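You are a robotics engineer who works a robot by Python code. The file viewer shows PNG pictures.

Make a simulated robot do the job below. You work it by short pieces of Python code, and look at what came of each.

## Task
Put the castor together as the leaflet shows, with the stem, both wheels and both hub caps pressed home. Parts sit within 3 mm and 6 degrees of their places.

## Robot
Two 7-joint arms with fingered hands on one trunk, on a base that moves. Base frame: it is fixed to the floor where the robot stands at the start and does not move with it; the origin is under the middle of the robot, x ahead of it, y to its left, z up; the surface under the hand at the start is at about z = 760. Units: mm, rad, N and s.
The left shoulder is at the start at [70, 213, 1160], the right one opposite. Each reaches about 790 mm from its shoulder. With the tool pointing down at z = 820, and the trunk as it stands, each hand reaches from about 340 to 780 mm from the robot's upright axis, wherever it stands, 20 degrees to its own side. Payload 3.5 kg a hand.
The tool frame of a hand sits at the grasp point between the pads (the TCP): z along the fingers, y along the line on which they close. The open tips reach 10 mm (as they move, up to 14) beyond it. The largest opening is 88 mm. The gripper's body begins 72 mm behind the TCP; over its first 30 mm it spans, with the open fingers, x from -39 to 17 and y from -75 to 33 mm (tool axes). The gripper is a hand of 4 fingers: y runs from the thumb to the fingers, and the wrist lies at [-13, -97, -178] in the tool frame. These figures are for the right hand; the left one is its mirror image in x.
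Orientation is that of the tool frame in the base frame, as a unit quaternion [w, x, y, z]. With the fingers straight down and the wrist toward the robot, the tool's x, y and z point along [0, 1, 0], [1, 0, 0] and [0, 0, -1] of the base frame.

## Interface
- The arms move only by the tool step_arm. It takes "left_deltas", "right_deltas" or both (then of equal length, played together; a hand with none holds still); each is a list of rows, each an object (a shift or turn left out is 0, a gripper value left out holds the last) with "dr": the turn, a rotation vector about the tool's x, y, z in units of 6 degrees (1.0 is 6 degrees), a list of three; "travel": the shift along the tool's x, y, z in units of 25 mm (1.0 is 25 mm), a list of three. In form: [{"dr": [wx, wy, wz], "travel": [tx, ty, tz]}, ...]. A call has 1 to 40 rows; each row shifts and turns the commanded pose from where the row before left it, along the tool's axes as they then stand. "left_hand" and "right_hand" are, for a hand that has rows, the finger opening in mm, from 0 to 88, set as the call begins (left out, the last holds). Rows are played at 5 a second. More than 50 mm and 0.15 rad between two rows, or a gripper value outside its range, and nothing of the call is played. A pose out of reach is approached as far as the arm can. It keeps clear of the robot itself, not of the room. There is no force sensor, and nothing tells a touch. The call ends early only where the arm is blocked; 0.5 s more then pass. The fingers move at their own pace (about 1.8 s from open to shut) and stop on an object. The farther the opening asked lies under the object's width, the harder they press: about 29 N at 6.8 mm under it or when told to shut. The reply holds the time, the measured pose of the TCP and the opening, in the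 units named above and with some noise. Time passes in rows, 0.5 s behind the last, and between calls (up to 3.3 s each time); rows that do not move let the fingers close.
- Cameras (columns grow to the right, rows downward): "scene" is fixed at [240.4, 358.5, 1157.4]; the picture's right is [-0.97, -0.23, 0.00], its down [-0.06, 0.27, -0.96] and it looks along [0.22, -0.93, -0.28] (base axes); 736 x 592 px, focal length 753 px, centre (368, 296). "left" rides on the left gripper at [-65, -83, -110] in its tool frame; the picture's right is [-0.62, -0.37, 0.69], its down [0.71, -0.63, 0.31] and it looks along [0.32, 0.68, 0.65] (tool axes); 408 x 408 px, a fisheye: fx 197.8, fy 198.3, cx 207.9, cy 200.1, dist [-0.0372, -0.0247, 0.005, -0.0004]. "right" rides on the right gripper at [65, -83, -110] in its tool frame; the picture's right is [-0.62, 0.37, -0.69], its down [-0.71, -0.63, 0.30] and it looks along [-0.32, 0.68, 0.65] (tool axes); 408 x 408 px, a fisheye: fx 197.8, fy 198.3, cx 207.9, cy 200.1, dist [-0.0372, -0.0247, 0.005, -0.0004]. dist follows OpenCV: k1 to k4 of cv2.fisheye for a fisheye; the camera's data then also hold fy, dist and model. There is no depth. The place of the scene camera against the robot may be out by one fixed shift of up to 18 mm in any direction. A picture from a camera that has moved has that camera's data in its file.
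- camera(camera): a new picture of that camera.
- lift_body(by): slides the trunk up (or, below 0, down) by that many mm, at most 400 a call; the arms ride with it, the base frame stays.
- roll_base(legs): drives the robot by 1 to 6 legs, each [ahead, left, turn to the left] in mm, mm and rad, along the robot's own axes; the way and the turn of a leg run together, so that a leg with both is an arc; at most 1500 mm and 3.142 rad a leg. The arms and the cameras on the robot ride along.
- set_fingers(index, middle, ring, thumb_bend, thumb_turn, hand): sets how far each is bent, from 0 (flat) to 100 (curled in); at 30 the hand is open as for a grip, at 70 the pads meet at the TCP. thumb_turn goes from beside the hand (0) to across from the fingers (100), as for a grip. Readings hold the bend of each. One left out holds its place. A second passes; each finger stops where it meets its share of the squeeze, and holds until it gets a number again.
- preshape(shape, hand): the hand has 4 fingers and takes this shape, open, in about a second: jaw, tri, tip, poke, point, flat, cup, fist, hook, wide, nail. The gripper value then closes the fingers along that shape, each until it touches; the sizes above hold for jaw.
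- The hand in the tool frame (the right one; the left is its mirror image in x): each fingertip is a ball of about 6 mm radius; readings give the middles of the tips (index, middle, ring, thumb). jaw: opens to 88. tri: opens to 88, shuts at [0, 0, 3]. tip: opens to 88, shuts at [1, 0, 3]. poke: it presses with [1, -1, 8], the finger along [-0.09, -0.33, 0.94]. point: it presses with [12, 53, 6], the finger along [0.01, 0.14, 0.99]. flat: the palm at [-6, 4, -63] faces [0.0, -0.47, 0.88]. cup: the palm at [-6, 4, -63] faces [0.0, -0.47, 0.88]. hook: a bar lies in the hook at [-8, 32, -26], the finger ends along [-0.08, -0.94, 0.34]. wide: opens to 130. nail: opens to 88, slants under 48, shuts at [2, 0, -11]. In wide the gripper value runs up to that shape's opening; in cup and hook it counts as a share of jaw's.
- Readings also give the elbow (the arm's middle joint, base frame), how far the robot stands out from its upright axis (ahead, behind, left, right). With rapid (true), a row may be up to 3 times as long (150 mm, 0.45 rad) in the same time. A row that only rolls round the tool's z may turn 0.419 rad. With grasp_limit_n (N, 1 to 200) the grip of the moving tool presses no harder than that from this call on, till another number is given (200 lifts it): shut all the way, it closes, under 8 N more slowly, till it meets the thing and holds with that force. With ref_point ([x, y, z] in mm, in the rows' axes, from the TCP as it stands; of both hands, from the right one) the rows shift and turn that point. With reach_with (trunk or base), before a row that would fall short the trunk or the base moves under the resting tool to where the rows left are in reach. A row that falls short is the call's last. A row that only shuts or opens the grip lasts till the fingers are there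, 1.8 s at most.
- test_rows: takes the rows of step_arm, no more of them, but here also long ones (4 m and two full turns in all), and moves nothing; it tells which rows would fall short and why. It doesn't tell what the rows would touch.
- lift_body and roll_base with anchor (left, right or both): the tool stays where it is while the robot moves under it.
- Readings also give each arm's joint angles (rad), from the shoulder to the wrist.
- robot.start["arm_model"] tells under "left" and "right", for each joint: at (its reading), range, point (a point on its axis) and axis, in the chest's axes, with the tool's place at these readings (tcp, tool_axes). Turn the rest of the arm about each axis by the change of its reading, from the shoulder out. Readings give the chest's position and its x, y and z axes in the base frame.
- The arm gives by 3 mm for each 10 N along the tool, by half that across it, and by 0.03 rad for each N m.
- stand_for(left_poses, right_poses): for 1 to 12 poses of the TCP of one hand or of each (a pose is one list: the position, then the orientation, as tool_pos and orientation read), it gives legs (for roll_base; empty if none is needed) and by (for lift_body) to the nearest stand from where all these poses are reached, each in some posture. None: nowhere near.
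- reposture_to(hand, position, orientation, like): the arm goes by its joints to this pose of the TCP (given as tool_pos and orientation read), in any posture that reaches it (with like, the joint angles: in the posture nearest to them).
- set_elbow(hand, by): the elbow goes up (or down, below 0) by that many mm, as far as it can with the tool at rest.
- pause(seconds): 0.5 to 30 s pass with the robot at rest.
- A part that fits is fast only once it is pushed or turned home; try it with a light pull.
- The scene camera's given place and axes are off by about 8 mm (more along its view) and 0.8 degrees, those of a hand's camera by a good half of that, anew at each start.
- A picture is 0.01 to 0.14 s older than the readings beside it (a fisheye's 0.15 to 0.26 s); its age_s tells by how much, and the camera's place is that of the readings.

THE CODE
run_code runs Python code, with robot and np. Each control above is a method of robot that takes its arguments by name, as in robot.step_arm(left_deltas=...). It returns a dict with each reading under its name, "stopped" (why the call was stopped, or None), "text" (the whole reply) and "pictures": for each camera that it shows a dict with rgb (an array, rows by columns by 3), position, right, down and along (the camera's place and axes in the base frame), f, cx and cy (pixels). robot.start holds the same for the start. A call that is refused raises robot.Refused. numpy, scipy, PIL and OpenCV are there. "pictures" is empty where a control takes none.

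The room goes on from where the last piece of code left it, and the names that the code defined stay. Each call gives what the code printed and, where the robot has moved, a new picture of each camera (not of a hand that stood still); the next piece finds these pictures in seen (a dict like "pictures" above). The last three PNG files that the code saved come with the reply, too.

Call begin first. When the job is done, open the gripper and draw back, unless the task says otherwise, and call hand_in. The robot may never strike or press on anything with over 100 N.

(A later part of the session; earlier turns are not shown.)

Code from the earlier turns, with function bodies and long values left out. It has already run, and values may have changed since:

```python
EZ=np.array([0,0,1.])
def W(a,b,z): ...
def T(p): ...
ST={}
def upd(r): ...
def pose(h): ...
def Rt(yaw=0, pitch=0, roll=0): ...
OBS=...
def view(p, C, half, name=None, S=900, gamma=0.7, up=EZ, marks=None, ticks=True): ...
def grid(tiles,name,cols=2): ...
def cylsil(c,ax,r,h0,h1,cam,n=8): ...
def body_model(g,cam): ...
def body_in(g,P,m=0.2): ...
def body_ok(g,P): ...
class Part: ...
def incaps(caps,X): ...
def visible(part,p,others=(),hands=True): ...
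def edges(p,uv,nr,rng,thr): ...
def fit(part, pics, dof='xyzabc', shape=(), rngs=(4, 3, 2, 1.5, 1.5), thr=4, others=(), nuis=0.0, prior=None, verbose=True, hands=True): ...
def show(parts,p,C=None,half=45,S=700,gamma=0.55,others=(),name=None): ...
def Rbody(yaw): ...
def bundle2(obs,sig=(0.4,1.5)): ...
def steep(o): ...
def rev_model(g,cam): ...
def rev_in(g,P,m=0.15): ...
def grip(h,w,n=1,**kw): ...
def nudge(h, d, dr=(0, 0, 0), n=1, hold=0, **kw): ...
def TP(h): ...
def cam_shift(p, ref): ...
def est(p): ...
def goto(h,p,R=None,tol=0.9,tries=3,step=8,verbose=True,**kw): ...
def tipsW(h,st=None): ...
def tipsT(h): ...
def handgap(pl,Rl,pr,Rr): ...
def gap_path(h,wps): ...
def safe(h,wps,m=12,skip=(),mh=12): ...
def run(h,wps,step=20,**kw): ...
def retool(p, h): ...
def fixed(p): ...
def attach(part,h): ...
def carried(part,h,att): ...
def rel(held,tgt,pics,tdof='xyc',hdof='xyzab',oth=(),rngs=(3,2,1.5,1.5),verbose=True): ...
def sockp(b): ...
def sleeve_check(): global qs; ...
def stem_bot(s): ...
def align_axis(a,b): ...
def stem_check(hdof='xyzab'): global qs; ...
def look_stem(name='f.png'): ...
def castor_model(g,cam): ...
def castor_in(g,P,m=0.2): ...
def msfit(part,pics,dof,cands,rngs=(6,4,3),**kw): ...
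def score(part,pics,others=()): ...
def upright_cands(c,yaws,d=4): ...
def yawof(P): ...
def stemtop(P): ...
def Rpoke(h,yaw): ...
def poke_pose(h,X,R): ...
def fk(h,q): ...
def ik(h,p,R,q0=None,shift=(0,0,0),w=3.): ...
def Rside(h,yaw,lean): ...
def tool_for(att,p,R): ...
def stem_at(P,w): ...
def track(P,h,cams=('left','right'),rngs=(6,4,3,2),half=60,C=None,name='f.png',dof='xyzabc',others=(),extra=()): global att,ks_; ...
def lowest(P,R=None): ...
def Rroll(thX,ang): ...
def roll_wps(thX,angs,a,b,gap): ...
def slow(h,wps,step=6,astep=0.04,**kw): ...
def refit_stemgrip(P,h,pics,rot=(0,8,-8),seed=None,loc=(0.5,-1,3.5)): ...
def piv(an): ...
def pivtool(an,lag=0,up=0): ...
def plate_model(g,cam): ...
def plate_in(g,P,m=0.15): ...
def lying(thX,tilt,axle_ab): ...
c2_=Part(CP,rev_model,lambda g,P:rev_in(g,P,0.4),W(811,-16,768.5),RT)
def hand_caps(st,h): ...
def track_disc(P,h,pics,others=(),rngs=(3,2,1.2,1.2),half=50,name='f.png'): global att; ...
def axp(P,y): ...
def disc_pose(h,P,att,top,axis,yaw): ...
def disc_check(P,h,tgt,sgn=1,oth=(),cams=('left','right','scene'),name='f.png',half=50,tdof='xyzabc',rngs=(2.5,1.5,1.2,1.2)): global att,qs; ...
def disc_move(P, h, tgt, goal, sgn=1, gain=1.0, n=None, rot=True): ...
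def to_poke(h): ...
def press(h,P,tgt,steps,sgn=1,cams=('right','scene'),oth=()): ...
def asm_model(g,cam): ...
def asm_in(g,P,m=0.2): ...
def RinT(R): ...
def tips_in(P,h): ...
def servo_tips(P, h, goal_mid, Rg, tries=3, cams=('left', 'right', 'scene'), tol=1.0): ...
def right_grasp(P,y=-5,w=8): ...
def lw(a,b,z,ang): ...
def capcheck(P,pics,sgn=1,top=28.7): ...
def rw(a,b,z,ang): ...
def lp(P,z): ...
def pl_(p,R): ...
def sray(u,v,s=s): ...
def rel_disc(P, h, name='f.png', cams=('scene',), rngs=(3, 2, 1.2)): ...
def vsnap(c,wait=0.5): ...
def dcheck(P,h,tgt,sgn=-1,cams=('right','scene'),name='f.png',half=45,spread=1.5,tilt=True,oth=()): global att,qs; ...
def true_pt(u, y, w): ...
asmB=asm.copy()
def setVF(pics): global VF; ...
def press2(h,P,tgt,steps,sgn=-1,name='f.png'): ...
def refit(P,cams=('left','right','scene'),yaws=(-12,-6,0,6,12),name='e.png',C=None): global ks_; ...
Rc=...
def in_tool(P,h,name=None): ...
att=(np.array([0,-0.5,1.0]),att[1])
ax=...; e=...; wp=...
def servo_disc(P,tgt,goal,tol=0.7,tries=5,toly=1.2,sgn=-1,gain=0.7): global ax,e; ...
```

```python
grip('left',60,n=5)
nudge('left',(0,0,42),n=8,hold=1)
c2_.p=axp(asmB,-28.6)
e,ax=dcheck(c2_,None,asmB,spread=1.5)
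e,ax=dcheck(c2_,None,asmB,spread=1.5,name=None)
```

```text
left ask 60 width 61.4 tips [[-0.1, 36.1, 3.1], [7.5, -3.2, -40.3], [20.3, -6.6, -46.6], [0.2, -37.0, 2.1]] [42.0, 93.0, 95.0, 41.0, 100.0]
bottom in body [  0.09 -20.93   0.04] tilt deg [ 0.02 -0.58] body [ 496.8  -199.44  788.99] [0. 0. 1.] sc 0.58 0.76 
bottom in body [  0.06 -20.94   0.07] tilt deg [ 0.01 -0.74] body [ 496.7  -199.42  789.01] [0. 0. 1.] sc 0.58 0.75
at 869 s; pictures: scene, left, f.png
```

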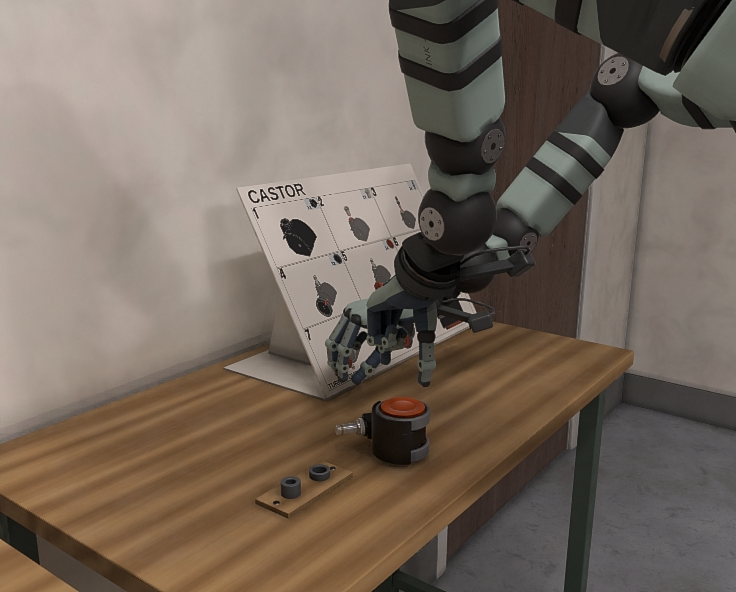

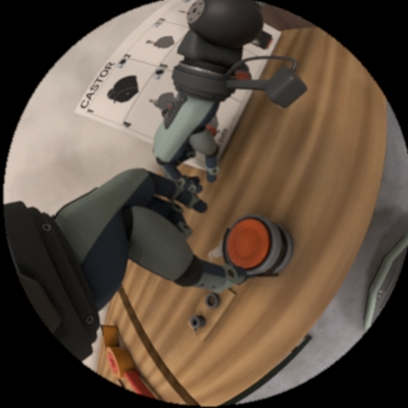

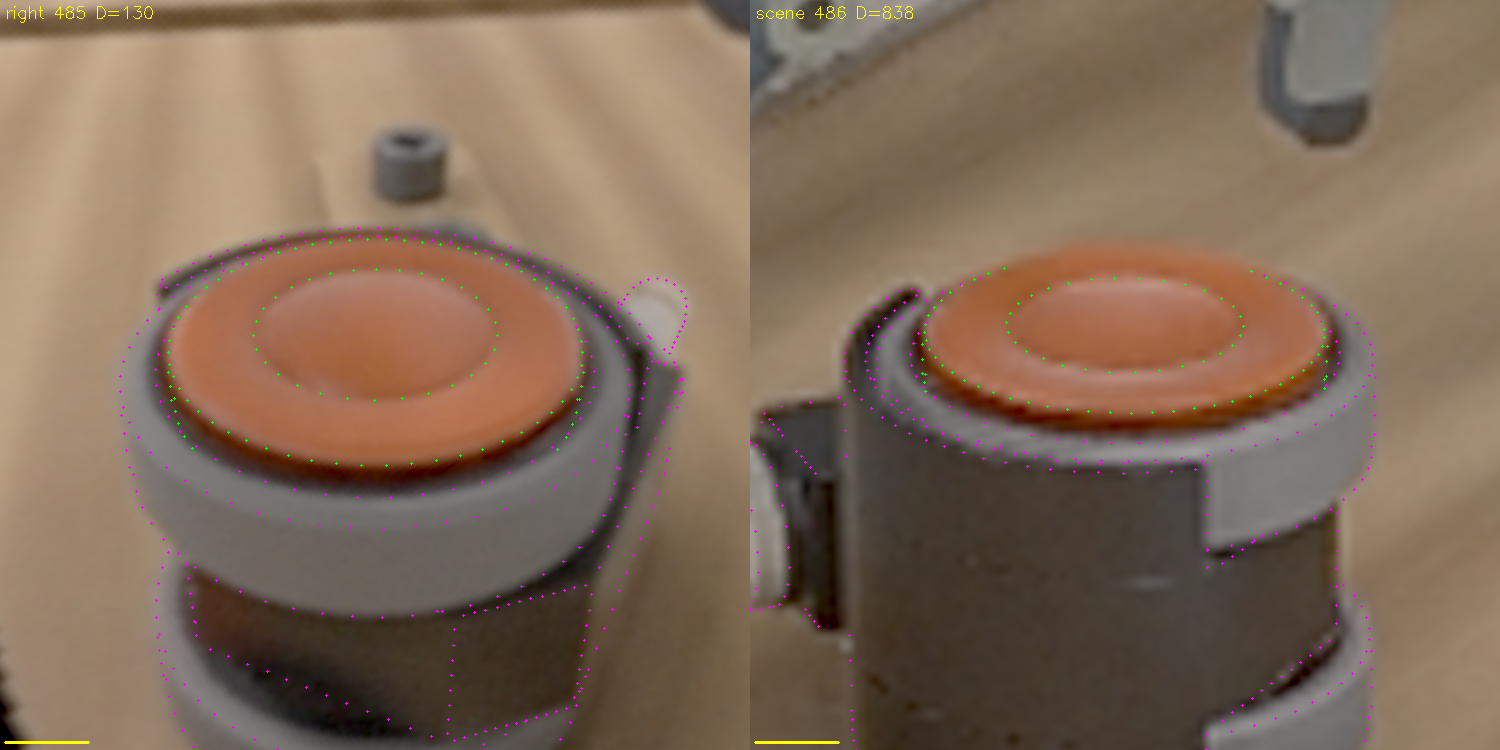

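```python
to_poke('left')
Rp=Rpoke('left',-25); X=axp(asmB,-28.6); X[2]=789.4+28.6; print(T(X))
wp=[(poke_pose('left',X+EZ*32,Rp),Rp),(poke_pose('left',X+EZ*9,Rp),Rp),(poke_pose('left',X-EZ*10,Rp),Rp)]
if safe('left',wp,skip=('body','stem'),mh=8):
    run('left',wp[:1],step=8); goto('left',*wp[1],step=5)
    e,ax=dcheck(c2_,None,asmB,name='e.png'); print('tip',tipsT('left')[0])
    cmd=press2('left',c2_,asmB,[7,4,3])
```

```text
left ask 0 width 0.0 tips [[-2.5, 1.6, 3.0], [7.2, -2.6, -40.6], [20.9, -5.4, -47.2], [-4.7, -3.0, -34.1]] [71.0, 93.0, 95.0, 100.0, 100.0]
[ 496.8  -199.32  818.  ]
OK [array([ 495.73, -195.8 ,  852.07]), array([ 495.73, -195.8 ,  829.07]), array([ 495.73, -195.8 ,  810.07])] [(83.0, 'table', 0), (60.0, 'table', 0), (41.0, 'table', 0)] [(29.2, 4, 5), (46.0, 4, 5), (47.4, 4, 5)] every row is in reach
left at T [ 496.11 -196.06  853.7 ] err [-0.38  0.25 -1.63] [-0.1  -0.01 -0.34] w 0.0 j [1.957, 0.271, 0.389, 2.162, -0.311, 0.925, -0.873] elbow [ 373.98   42.27 1237.7 ]
left at T [ 495.15 -196.36  829.2 ] err [ 0.58  0.56 -0.13] [-0.02 -0.09 -0.32] w 0.0 j [1.871, 0.264, 0.367, 2.112, -0.403, 0.935, -0.956]
bottom in body [  0.16 -21.04  -0.01] tilt deg [-0.1 -0.6] body [ 496.55 -200.03  789.06] [0.01 0.   1.  ] sc 0.55 0.72 
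tip [ 495.97 -199.77  826.93]
cmd 7 moved 4.0 give 3.0 [-2.5, 1.6, 3.0] tip [ 495.66 -200.02  822.94] | bottom in body [ -0.1  -21.14  -0.13] tilt deg [ 0.24 -0.25] body [ 497.19 -199.63  788.81] [0.01 0.01 1.  ] sc 0.55 0.70 
cmd 11 moved 4.9 give 6.1 [-2.5, 1.6, 3.0] tip [ 497.1  -200.07  822.06] | bottom in body [ -0.04 -21.14   0.07] tilt deg [ 0.4  -0.47] body [ 498.3  -200.11  788.23] [ 0.01 -0.    1.  ] sc 0.54 0.70 
cmd 14 moved 5.3 give 8.7 [-2.5, 1.6, 3.0] tip [ 496.92 -200.37  821.67] | bottom in body [ -0.06 -21.15   0.08] tilt deg [ 0.35 -0.59] body [ 498.64 -200.39  788.13] [0.01 0.   1.  ] sc 0.56 0.72
at 884 s; pictures: scene, left, e.png, f.png
```

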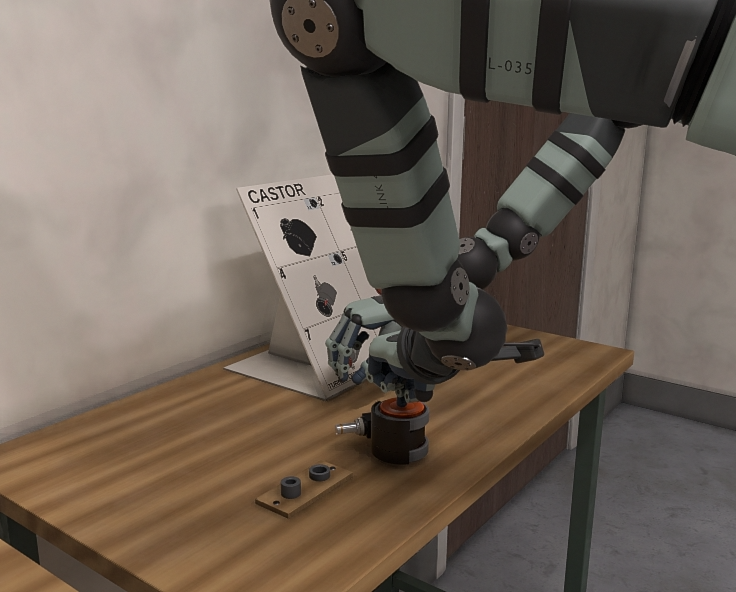

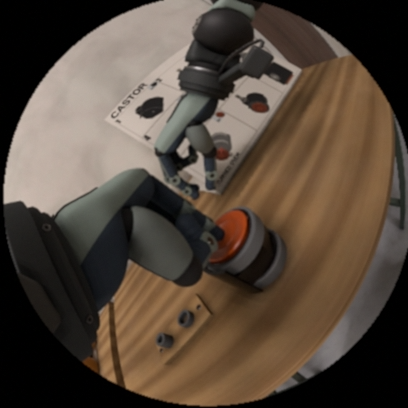

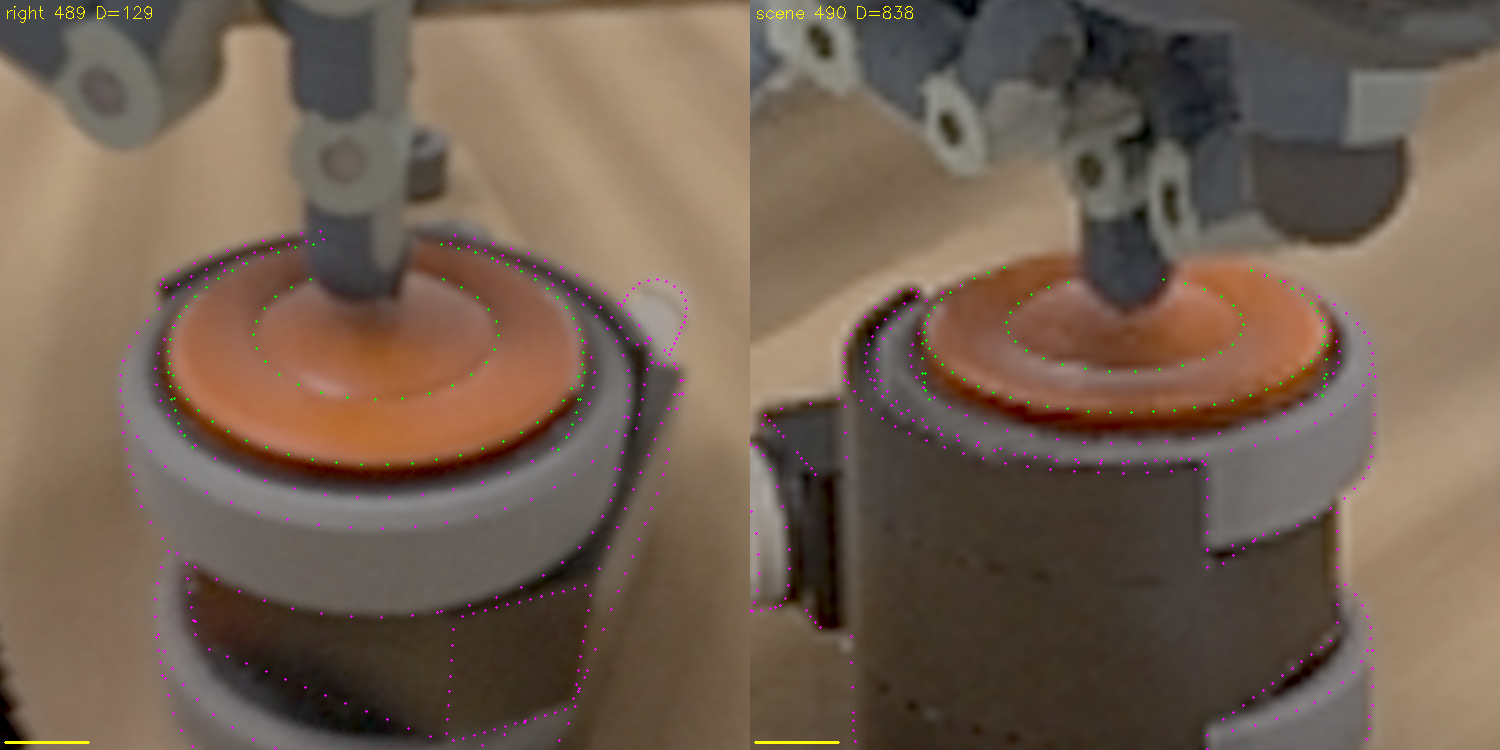

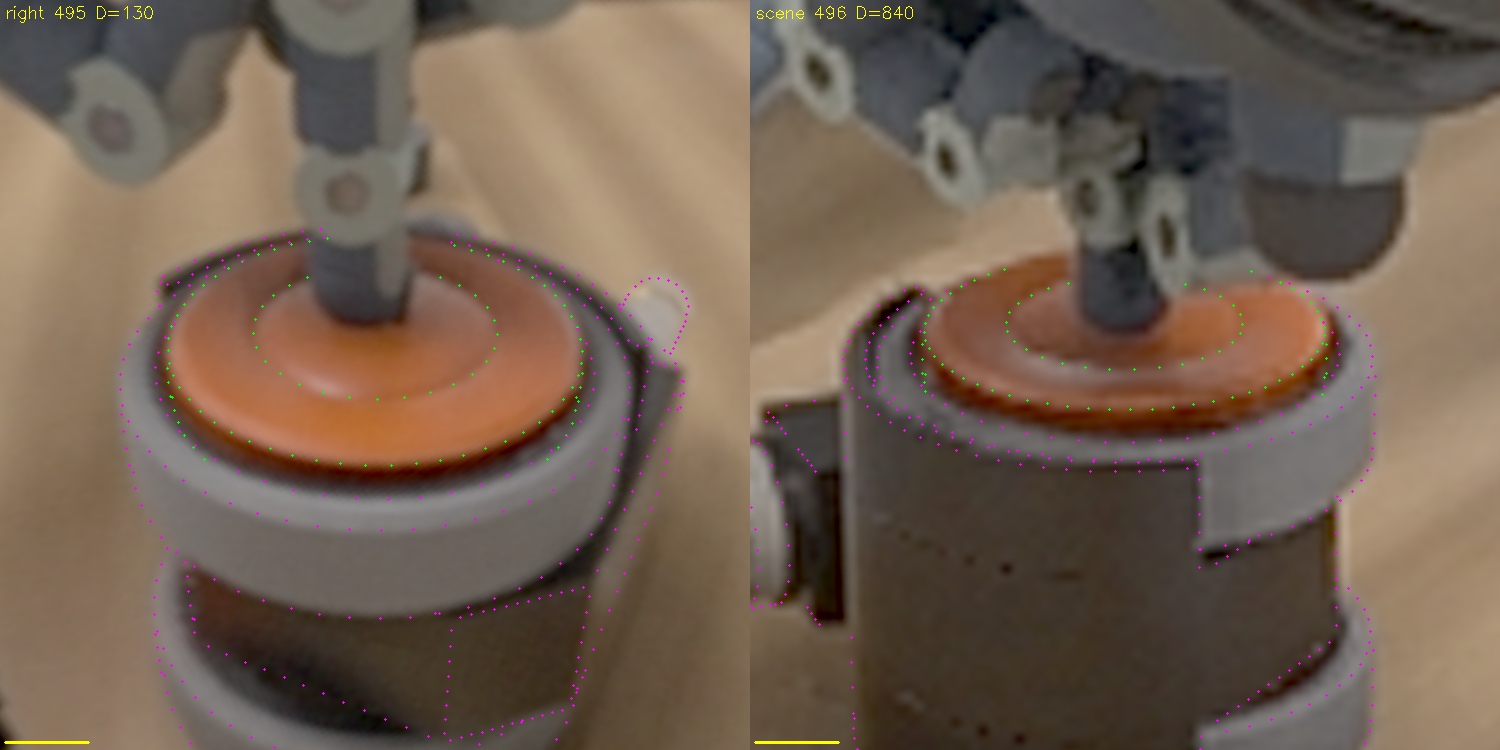

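```python
for dz in(2.5,2.5):
    cmd+=press2('left',c2_,asmB,[dz])
    if abs(ST['left_fingertips'][0][1]-1.6)>3: print('finger bends'); break
print('cmd',cmd,TP('left'))
nudge('left',(0,0,cmd),n=12,hold=1); nudge('left',(0,0,38),n=5,hold=1); print(TP('left'))
asmF=asmB.copy(); asmF.g=dict(asmB.g); asmF.g['discs']=asmB.g['discs']+[(asmB.g['discs'][1][0],-1,28.7)]
refit(asmF,yaws=(-12,-6,0,6),name='e.png'); capcheck(asmF,ks_,sgn=-1)
```

```text
cmd 2.5 moved -1.4 give 3.9 [-2.0, -0.1, 3.1] tip [ 496.33 -199.49  822.37] | bottom in body [  0.1  -21.19  -0.01] tilt deg [ 0.24 -0.33] body [ 499.7  -201.01  787.88] [0.01 0.   1.  ] sc 0.56 0.70 
cmd 2.5 moved 0.1 give 2.4 [-2.1, 0.9, 3.2] tip [ 497.11 -200.34  822.54] | bottom in body [  0.1  -21.17  -0.08] tilt deg [-0.01 -0.28] body [ 500.4  -201.51  787.82] [ 0.01 -0.    1.  ] sc 0.56 0.72 
cmd 19.0 [ 496.35 -197.37  825.  ]
[ 496.24 -196.11  868.9 ]
best score 0.47
fit T [ 498.72 -201.59  789.81] moved [-0.34 -1.01  0.68] turn [-0.15  0.24  1.23] sd [0.36 0.35 0.35 0.12 0.12 0.25] n 1154 med|r| 0.31 {}
X [ 0.91 -0.4  -0.  ] Y [-0. -0. -1.] score 0.52
cap top in body [ -0.1  -28.61   0.33] [-0.15 -0.75]
at 893 s; pictures: scene, left, f.png, e.png
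```

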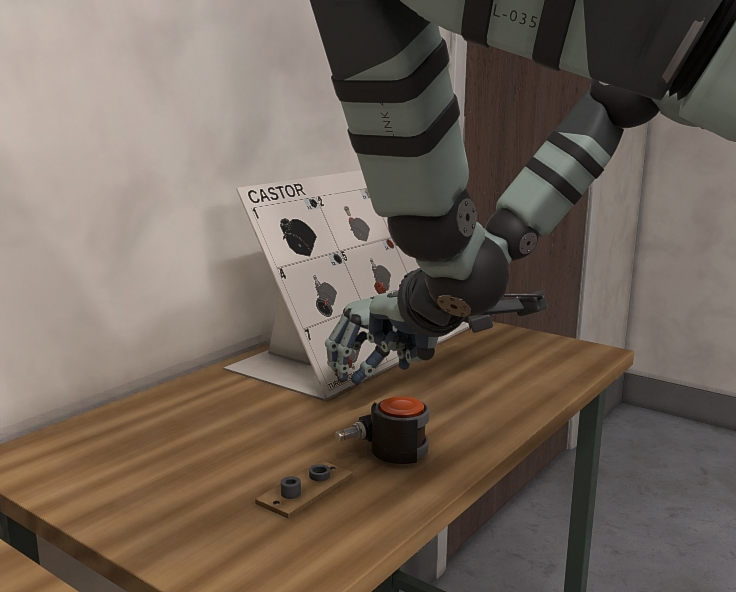

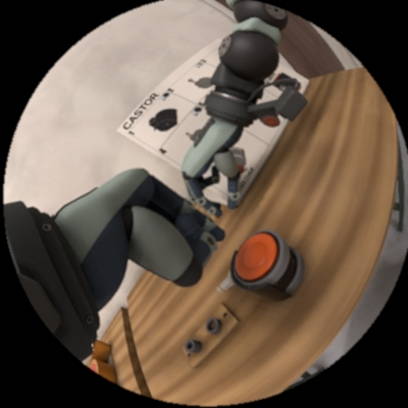

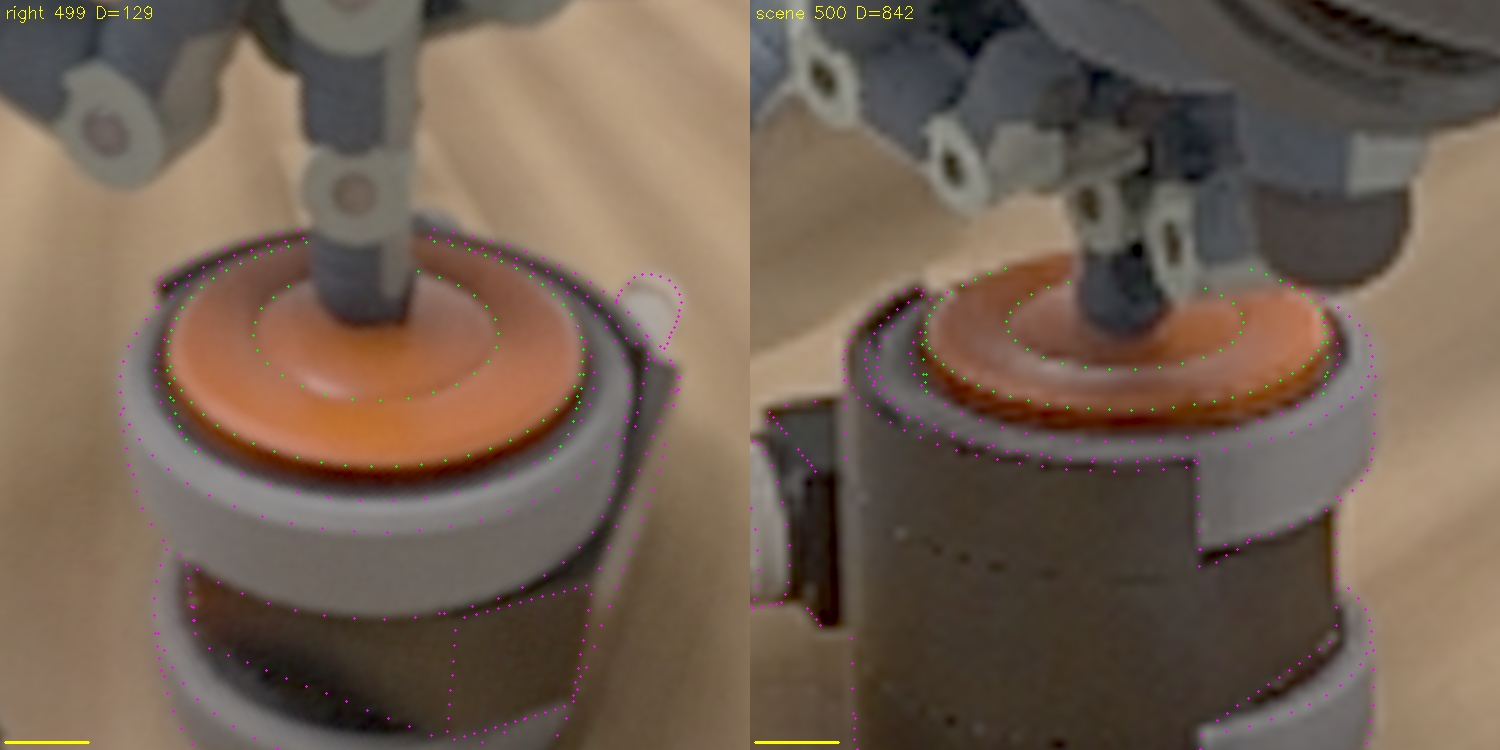

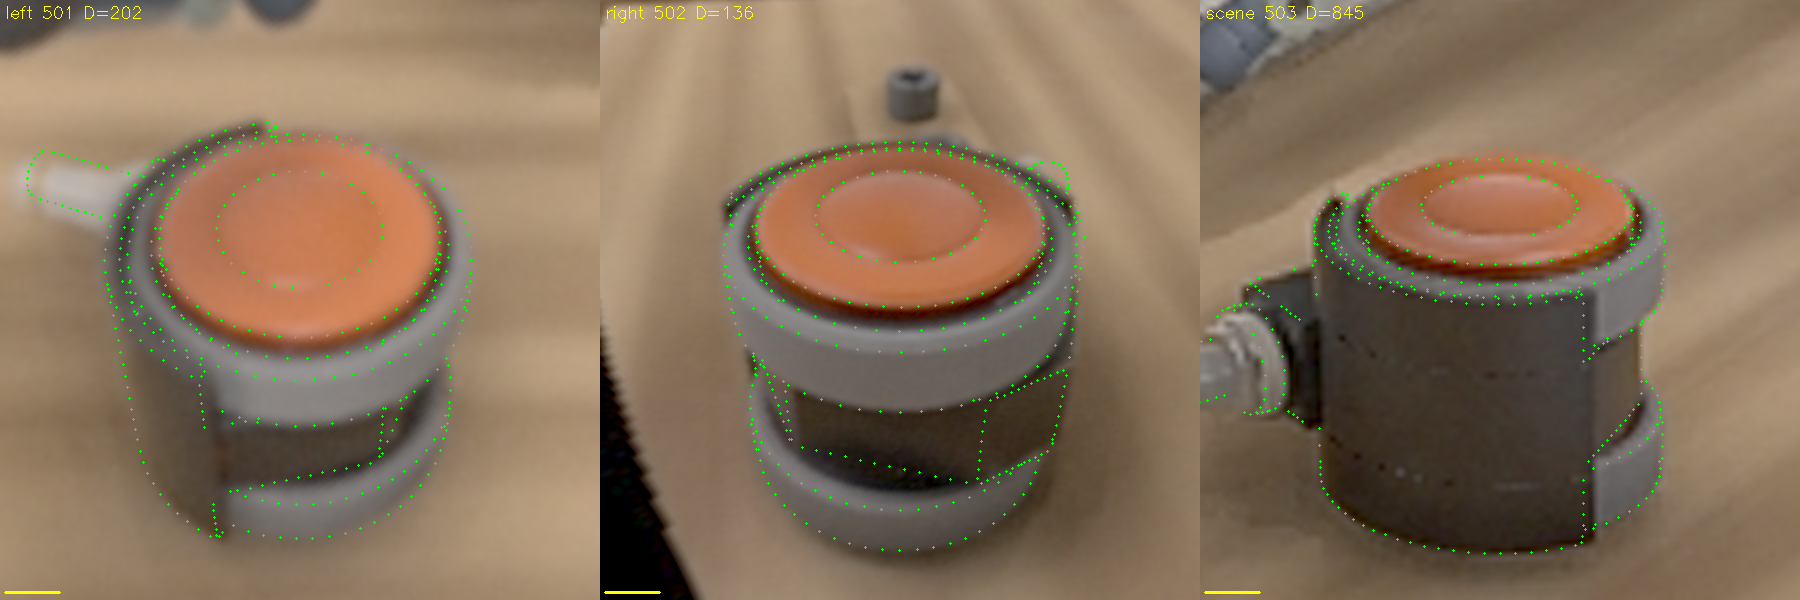

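```python
OBS['body']=(asmF.p.copy(),36,819); OBS['stem']=(stem_at(asmF,55),22,797)
p0,R0=pose('left')
wp=[(p0+W(0,20,45),R0),(W(500,-60,930),Rt(-25,5))]
if safe('left',wp): run('left',wp)
p0,R0=pose('right')
wp=[(p0+W(-5,-10,60),R0),(W(520,-350,930),Rt(30,10))]
if safe('right',wp): run('right',wp)
for h in('left','right'):
    upd(robot.preshape(shape='jaw',hand=h)); grip(h,85,n=3,grasp_limit_n=200)
upd(robot.pause(seconds=2))
refit(asmF,cams=('left','right','scene'),yaws=(-5,0,5,10),name='e.png')
capcheck(asmF,ks_,sgn=-1)
grid([view(fixed(k),axp(asmF,0)+asmF.R[:,2]*15,75,None,600,0.6) for k in ks_],'f.png',3)
print(TP('left'),TP('right'))
```

```text
OK [array([ 496.06, -176.19,  913.8 ]), array([500., -60., 930.])] [(40.8, 'body', 0), (85.8, 'body', 0)] [(47.7, 4, 5), (78.4, 4, 5)] every row is in reach
left at T [498.52 -61.09 929.9 ] err [1.48 1.09 0.1 ] [ 0.47  0.21 -0.06] w 0.0 j [2.492, 0.506, 0.161, 2.246, 0.002, 0.333, -0.777] elbow [ 275.27  114.74 1345.2 ]
OK [array([ 596.42, -246.82,  877.9 ]), array([ 520., -350.,  930.])] [(44.3, 'table', 3), (80.6, 'body', 3)] [(129.9, 4, 4), (129.9, 4, 4)] every row is in reach
right at T [ 522.61 -347.09  930.4 ] err [-2.61 -2.91 -0.4 ] [ 0.03  0.01 -0.14] w 7.4 j [2.327, 0.468, 0.426, 2.18, 0.103, 0.442, -0.75] elbow [ 312.97 -574.02 1320.1 ]
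left ask 85 width 78.6 tips [[-4.8, 46.9, 3.1], [8.9, 48.1, 3.2], [23.2, 47.5, 0.1], [-0.1, -48.9, 1.0]] [32.0, 32.0, 32.0, 36.0, 98.0]
right ask 85 width 82.4 tips [[5.2, 48.2, 1.4], [-8.9, 48.2, 4.1], [-23.1, 48.9, -0.2], [-0.7, -49.1, 0.3]] [33.0, 31.0, 31.0, 10.0, 97.0]
best score 0.59
fit T [ 499.03 -199.37  788.78] moved [ 0.32  0.25 -0.52] turn [-0.17  0.24 -0.17] sd [0.47 0.47 0.5  0.15 0.14 0.2 ] n 1300 med|r| 0.27 {}
X [ 0.94 -0.35 -0.  ] Y [-0. -0. -1.] score 0.62
cap top in body [ -0.02 -28.77  -0.  ] [-0.79  0.62]
[499.02 -60.99 930.1 ] [ 522.05 -346.79  930.8 ]
at 905 s; pictures: scene, right, left, e.png, f.png
```

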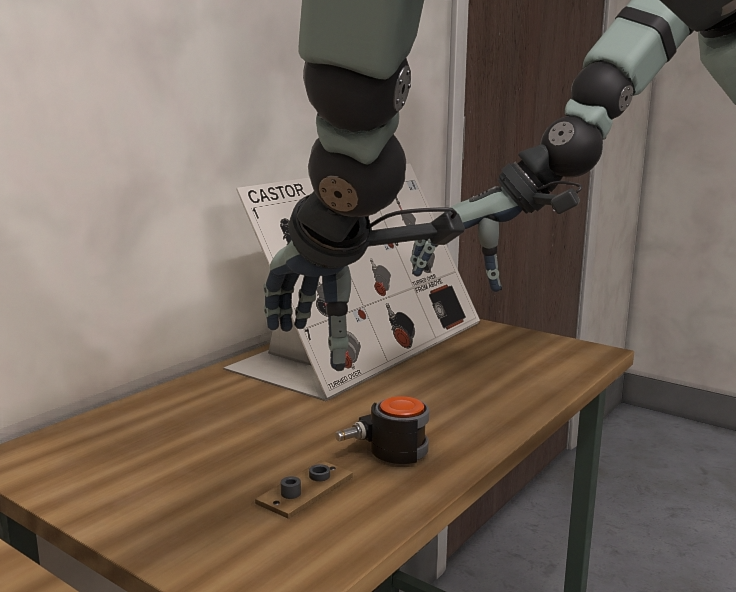

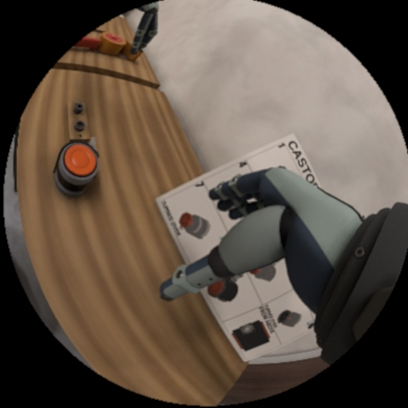

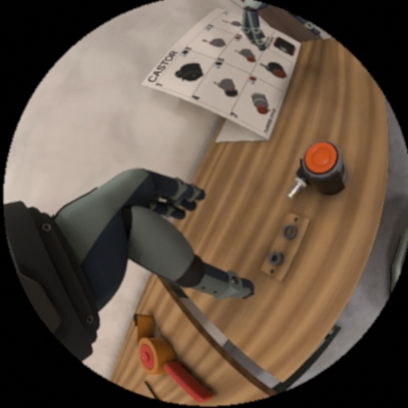

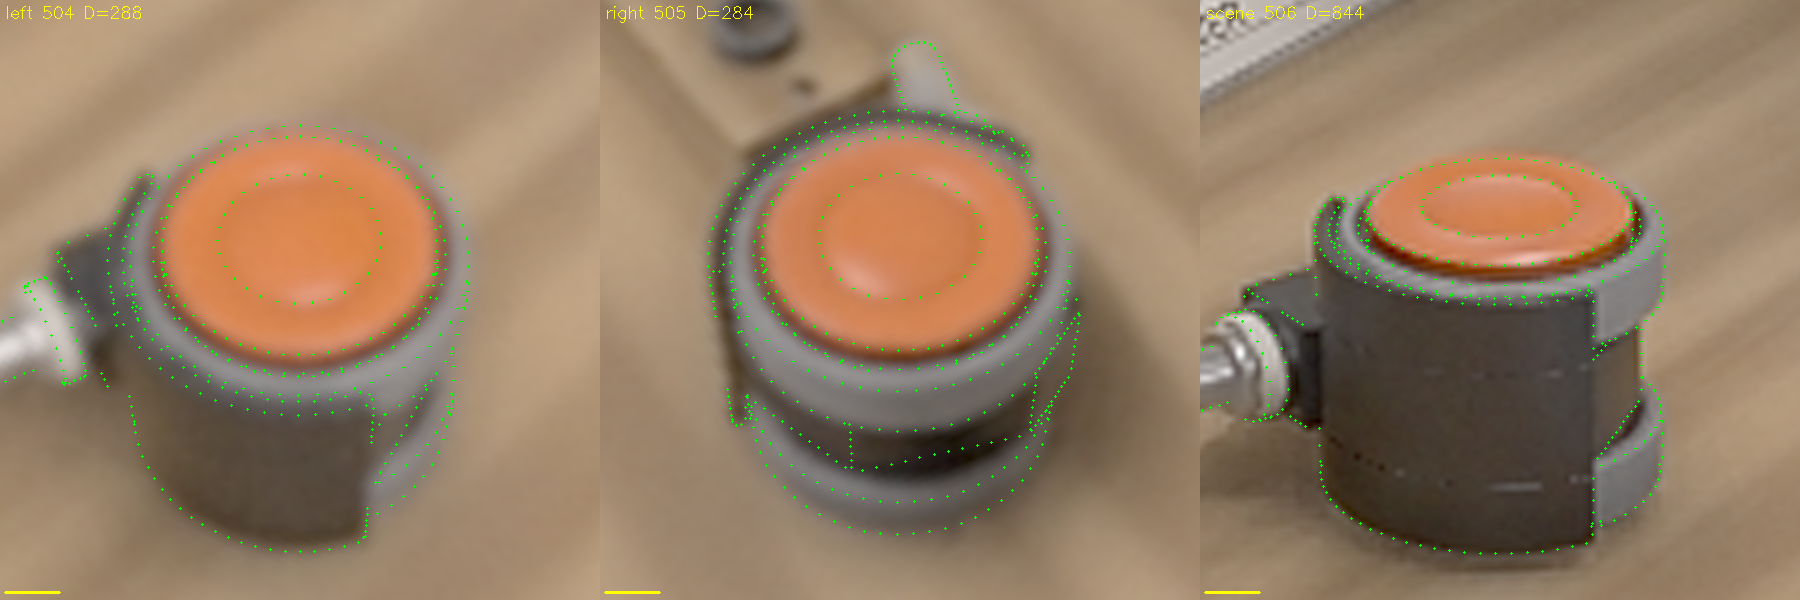

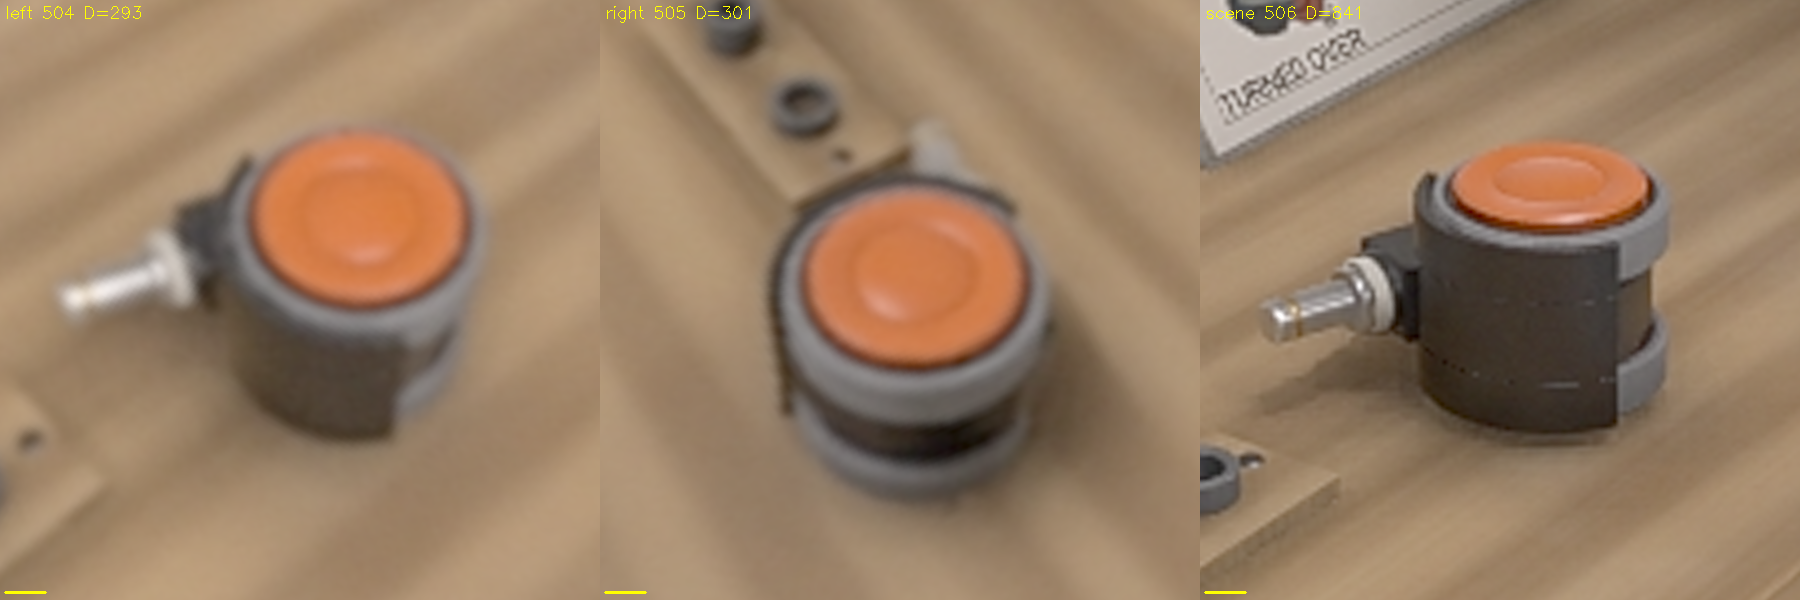

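Request:
hand_in()

```text
Handed in.
```

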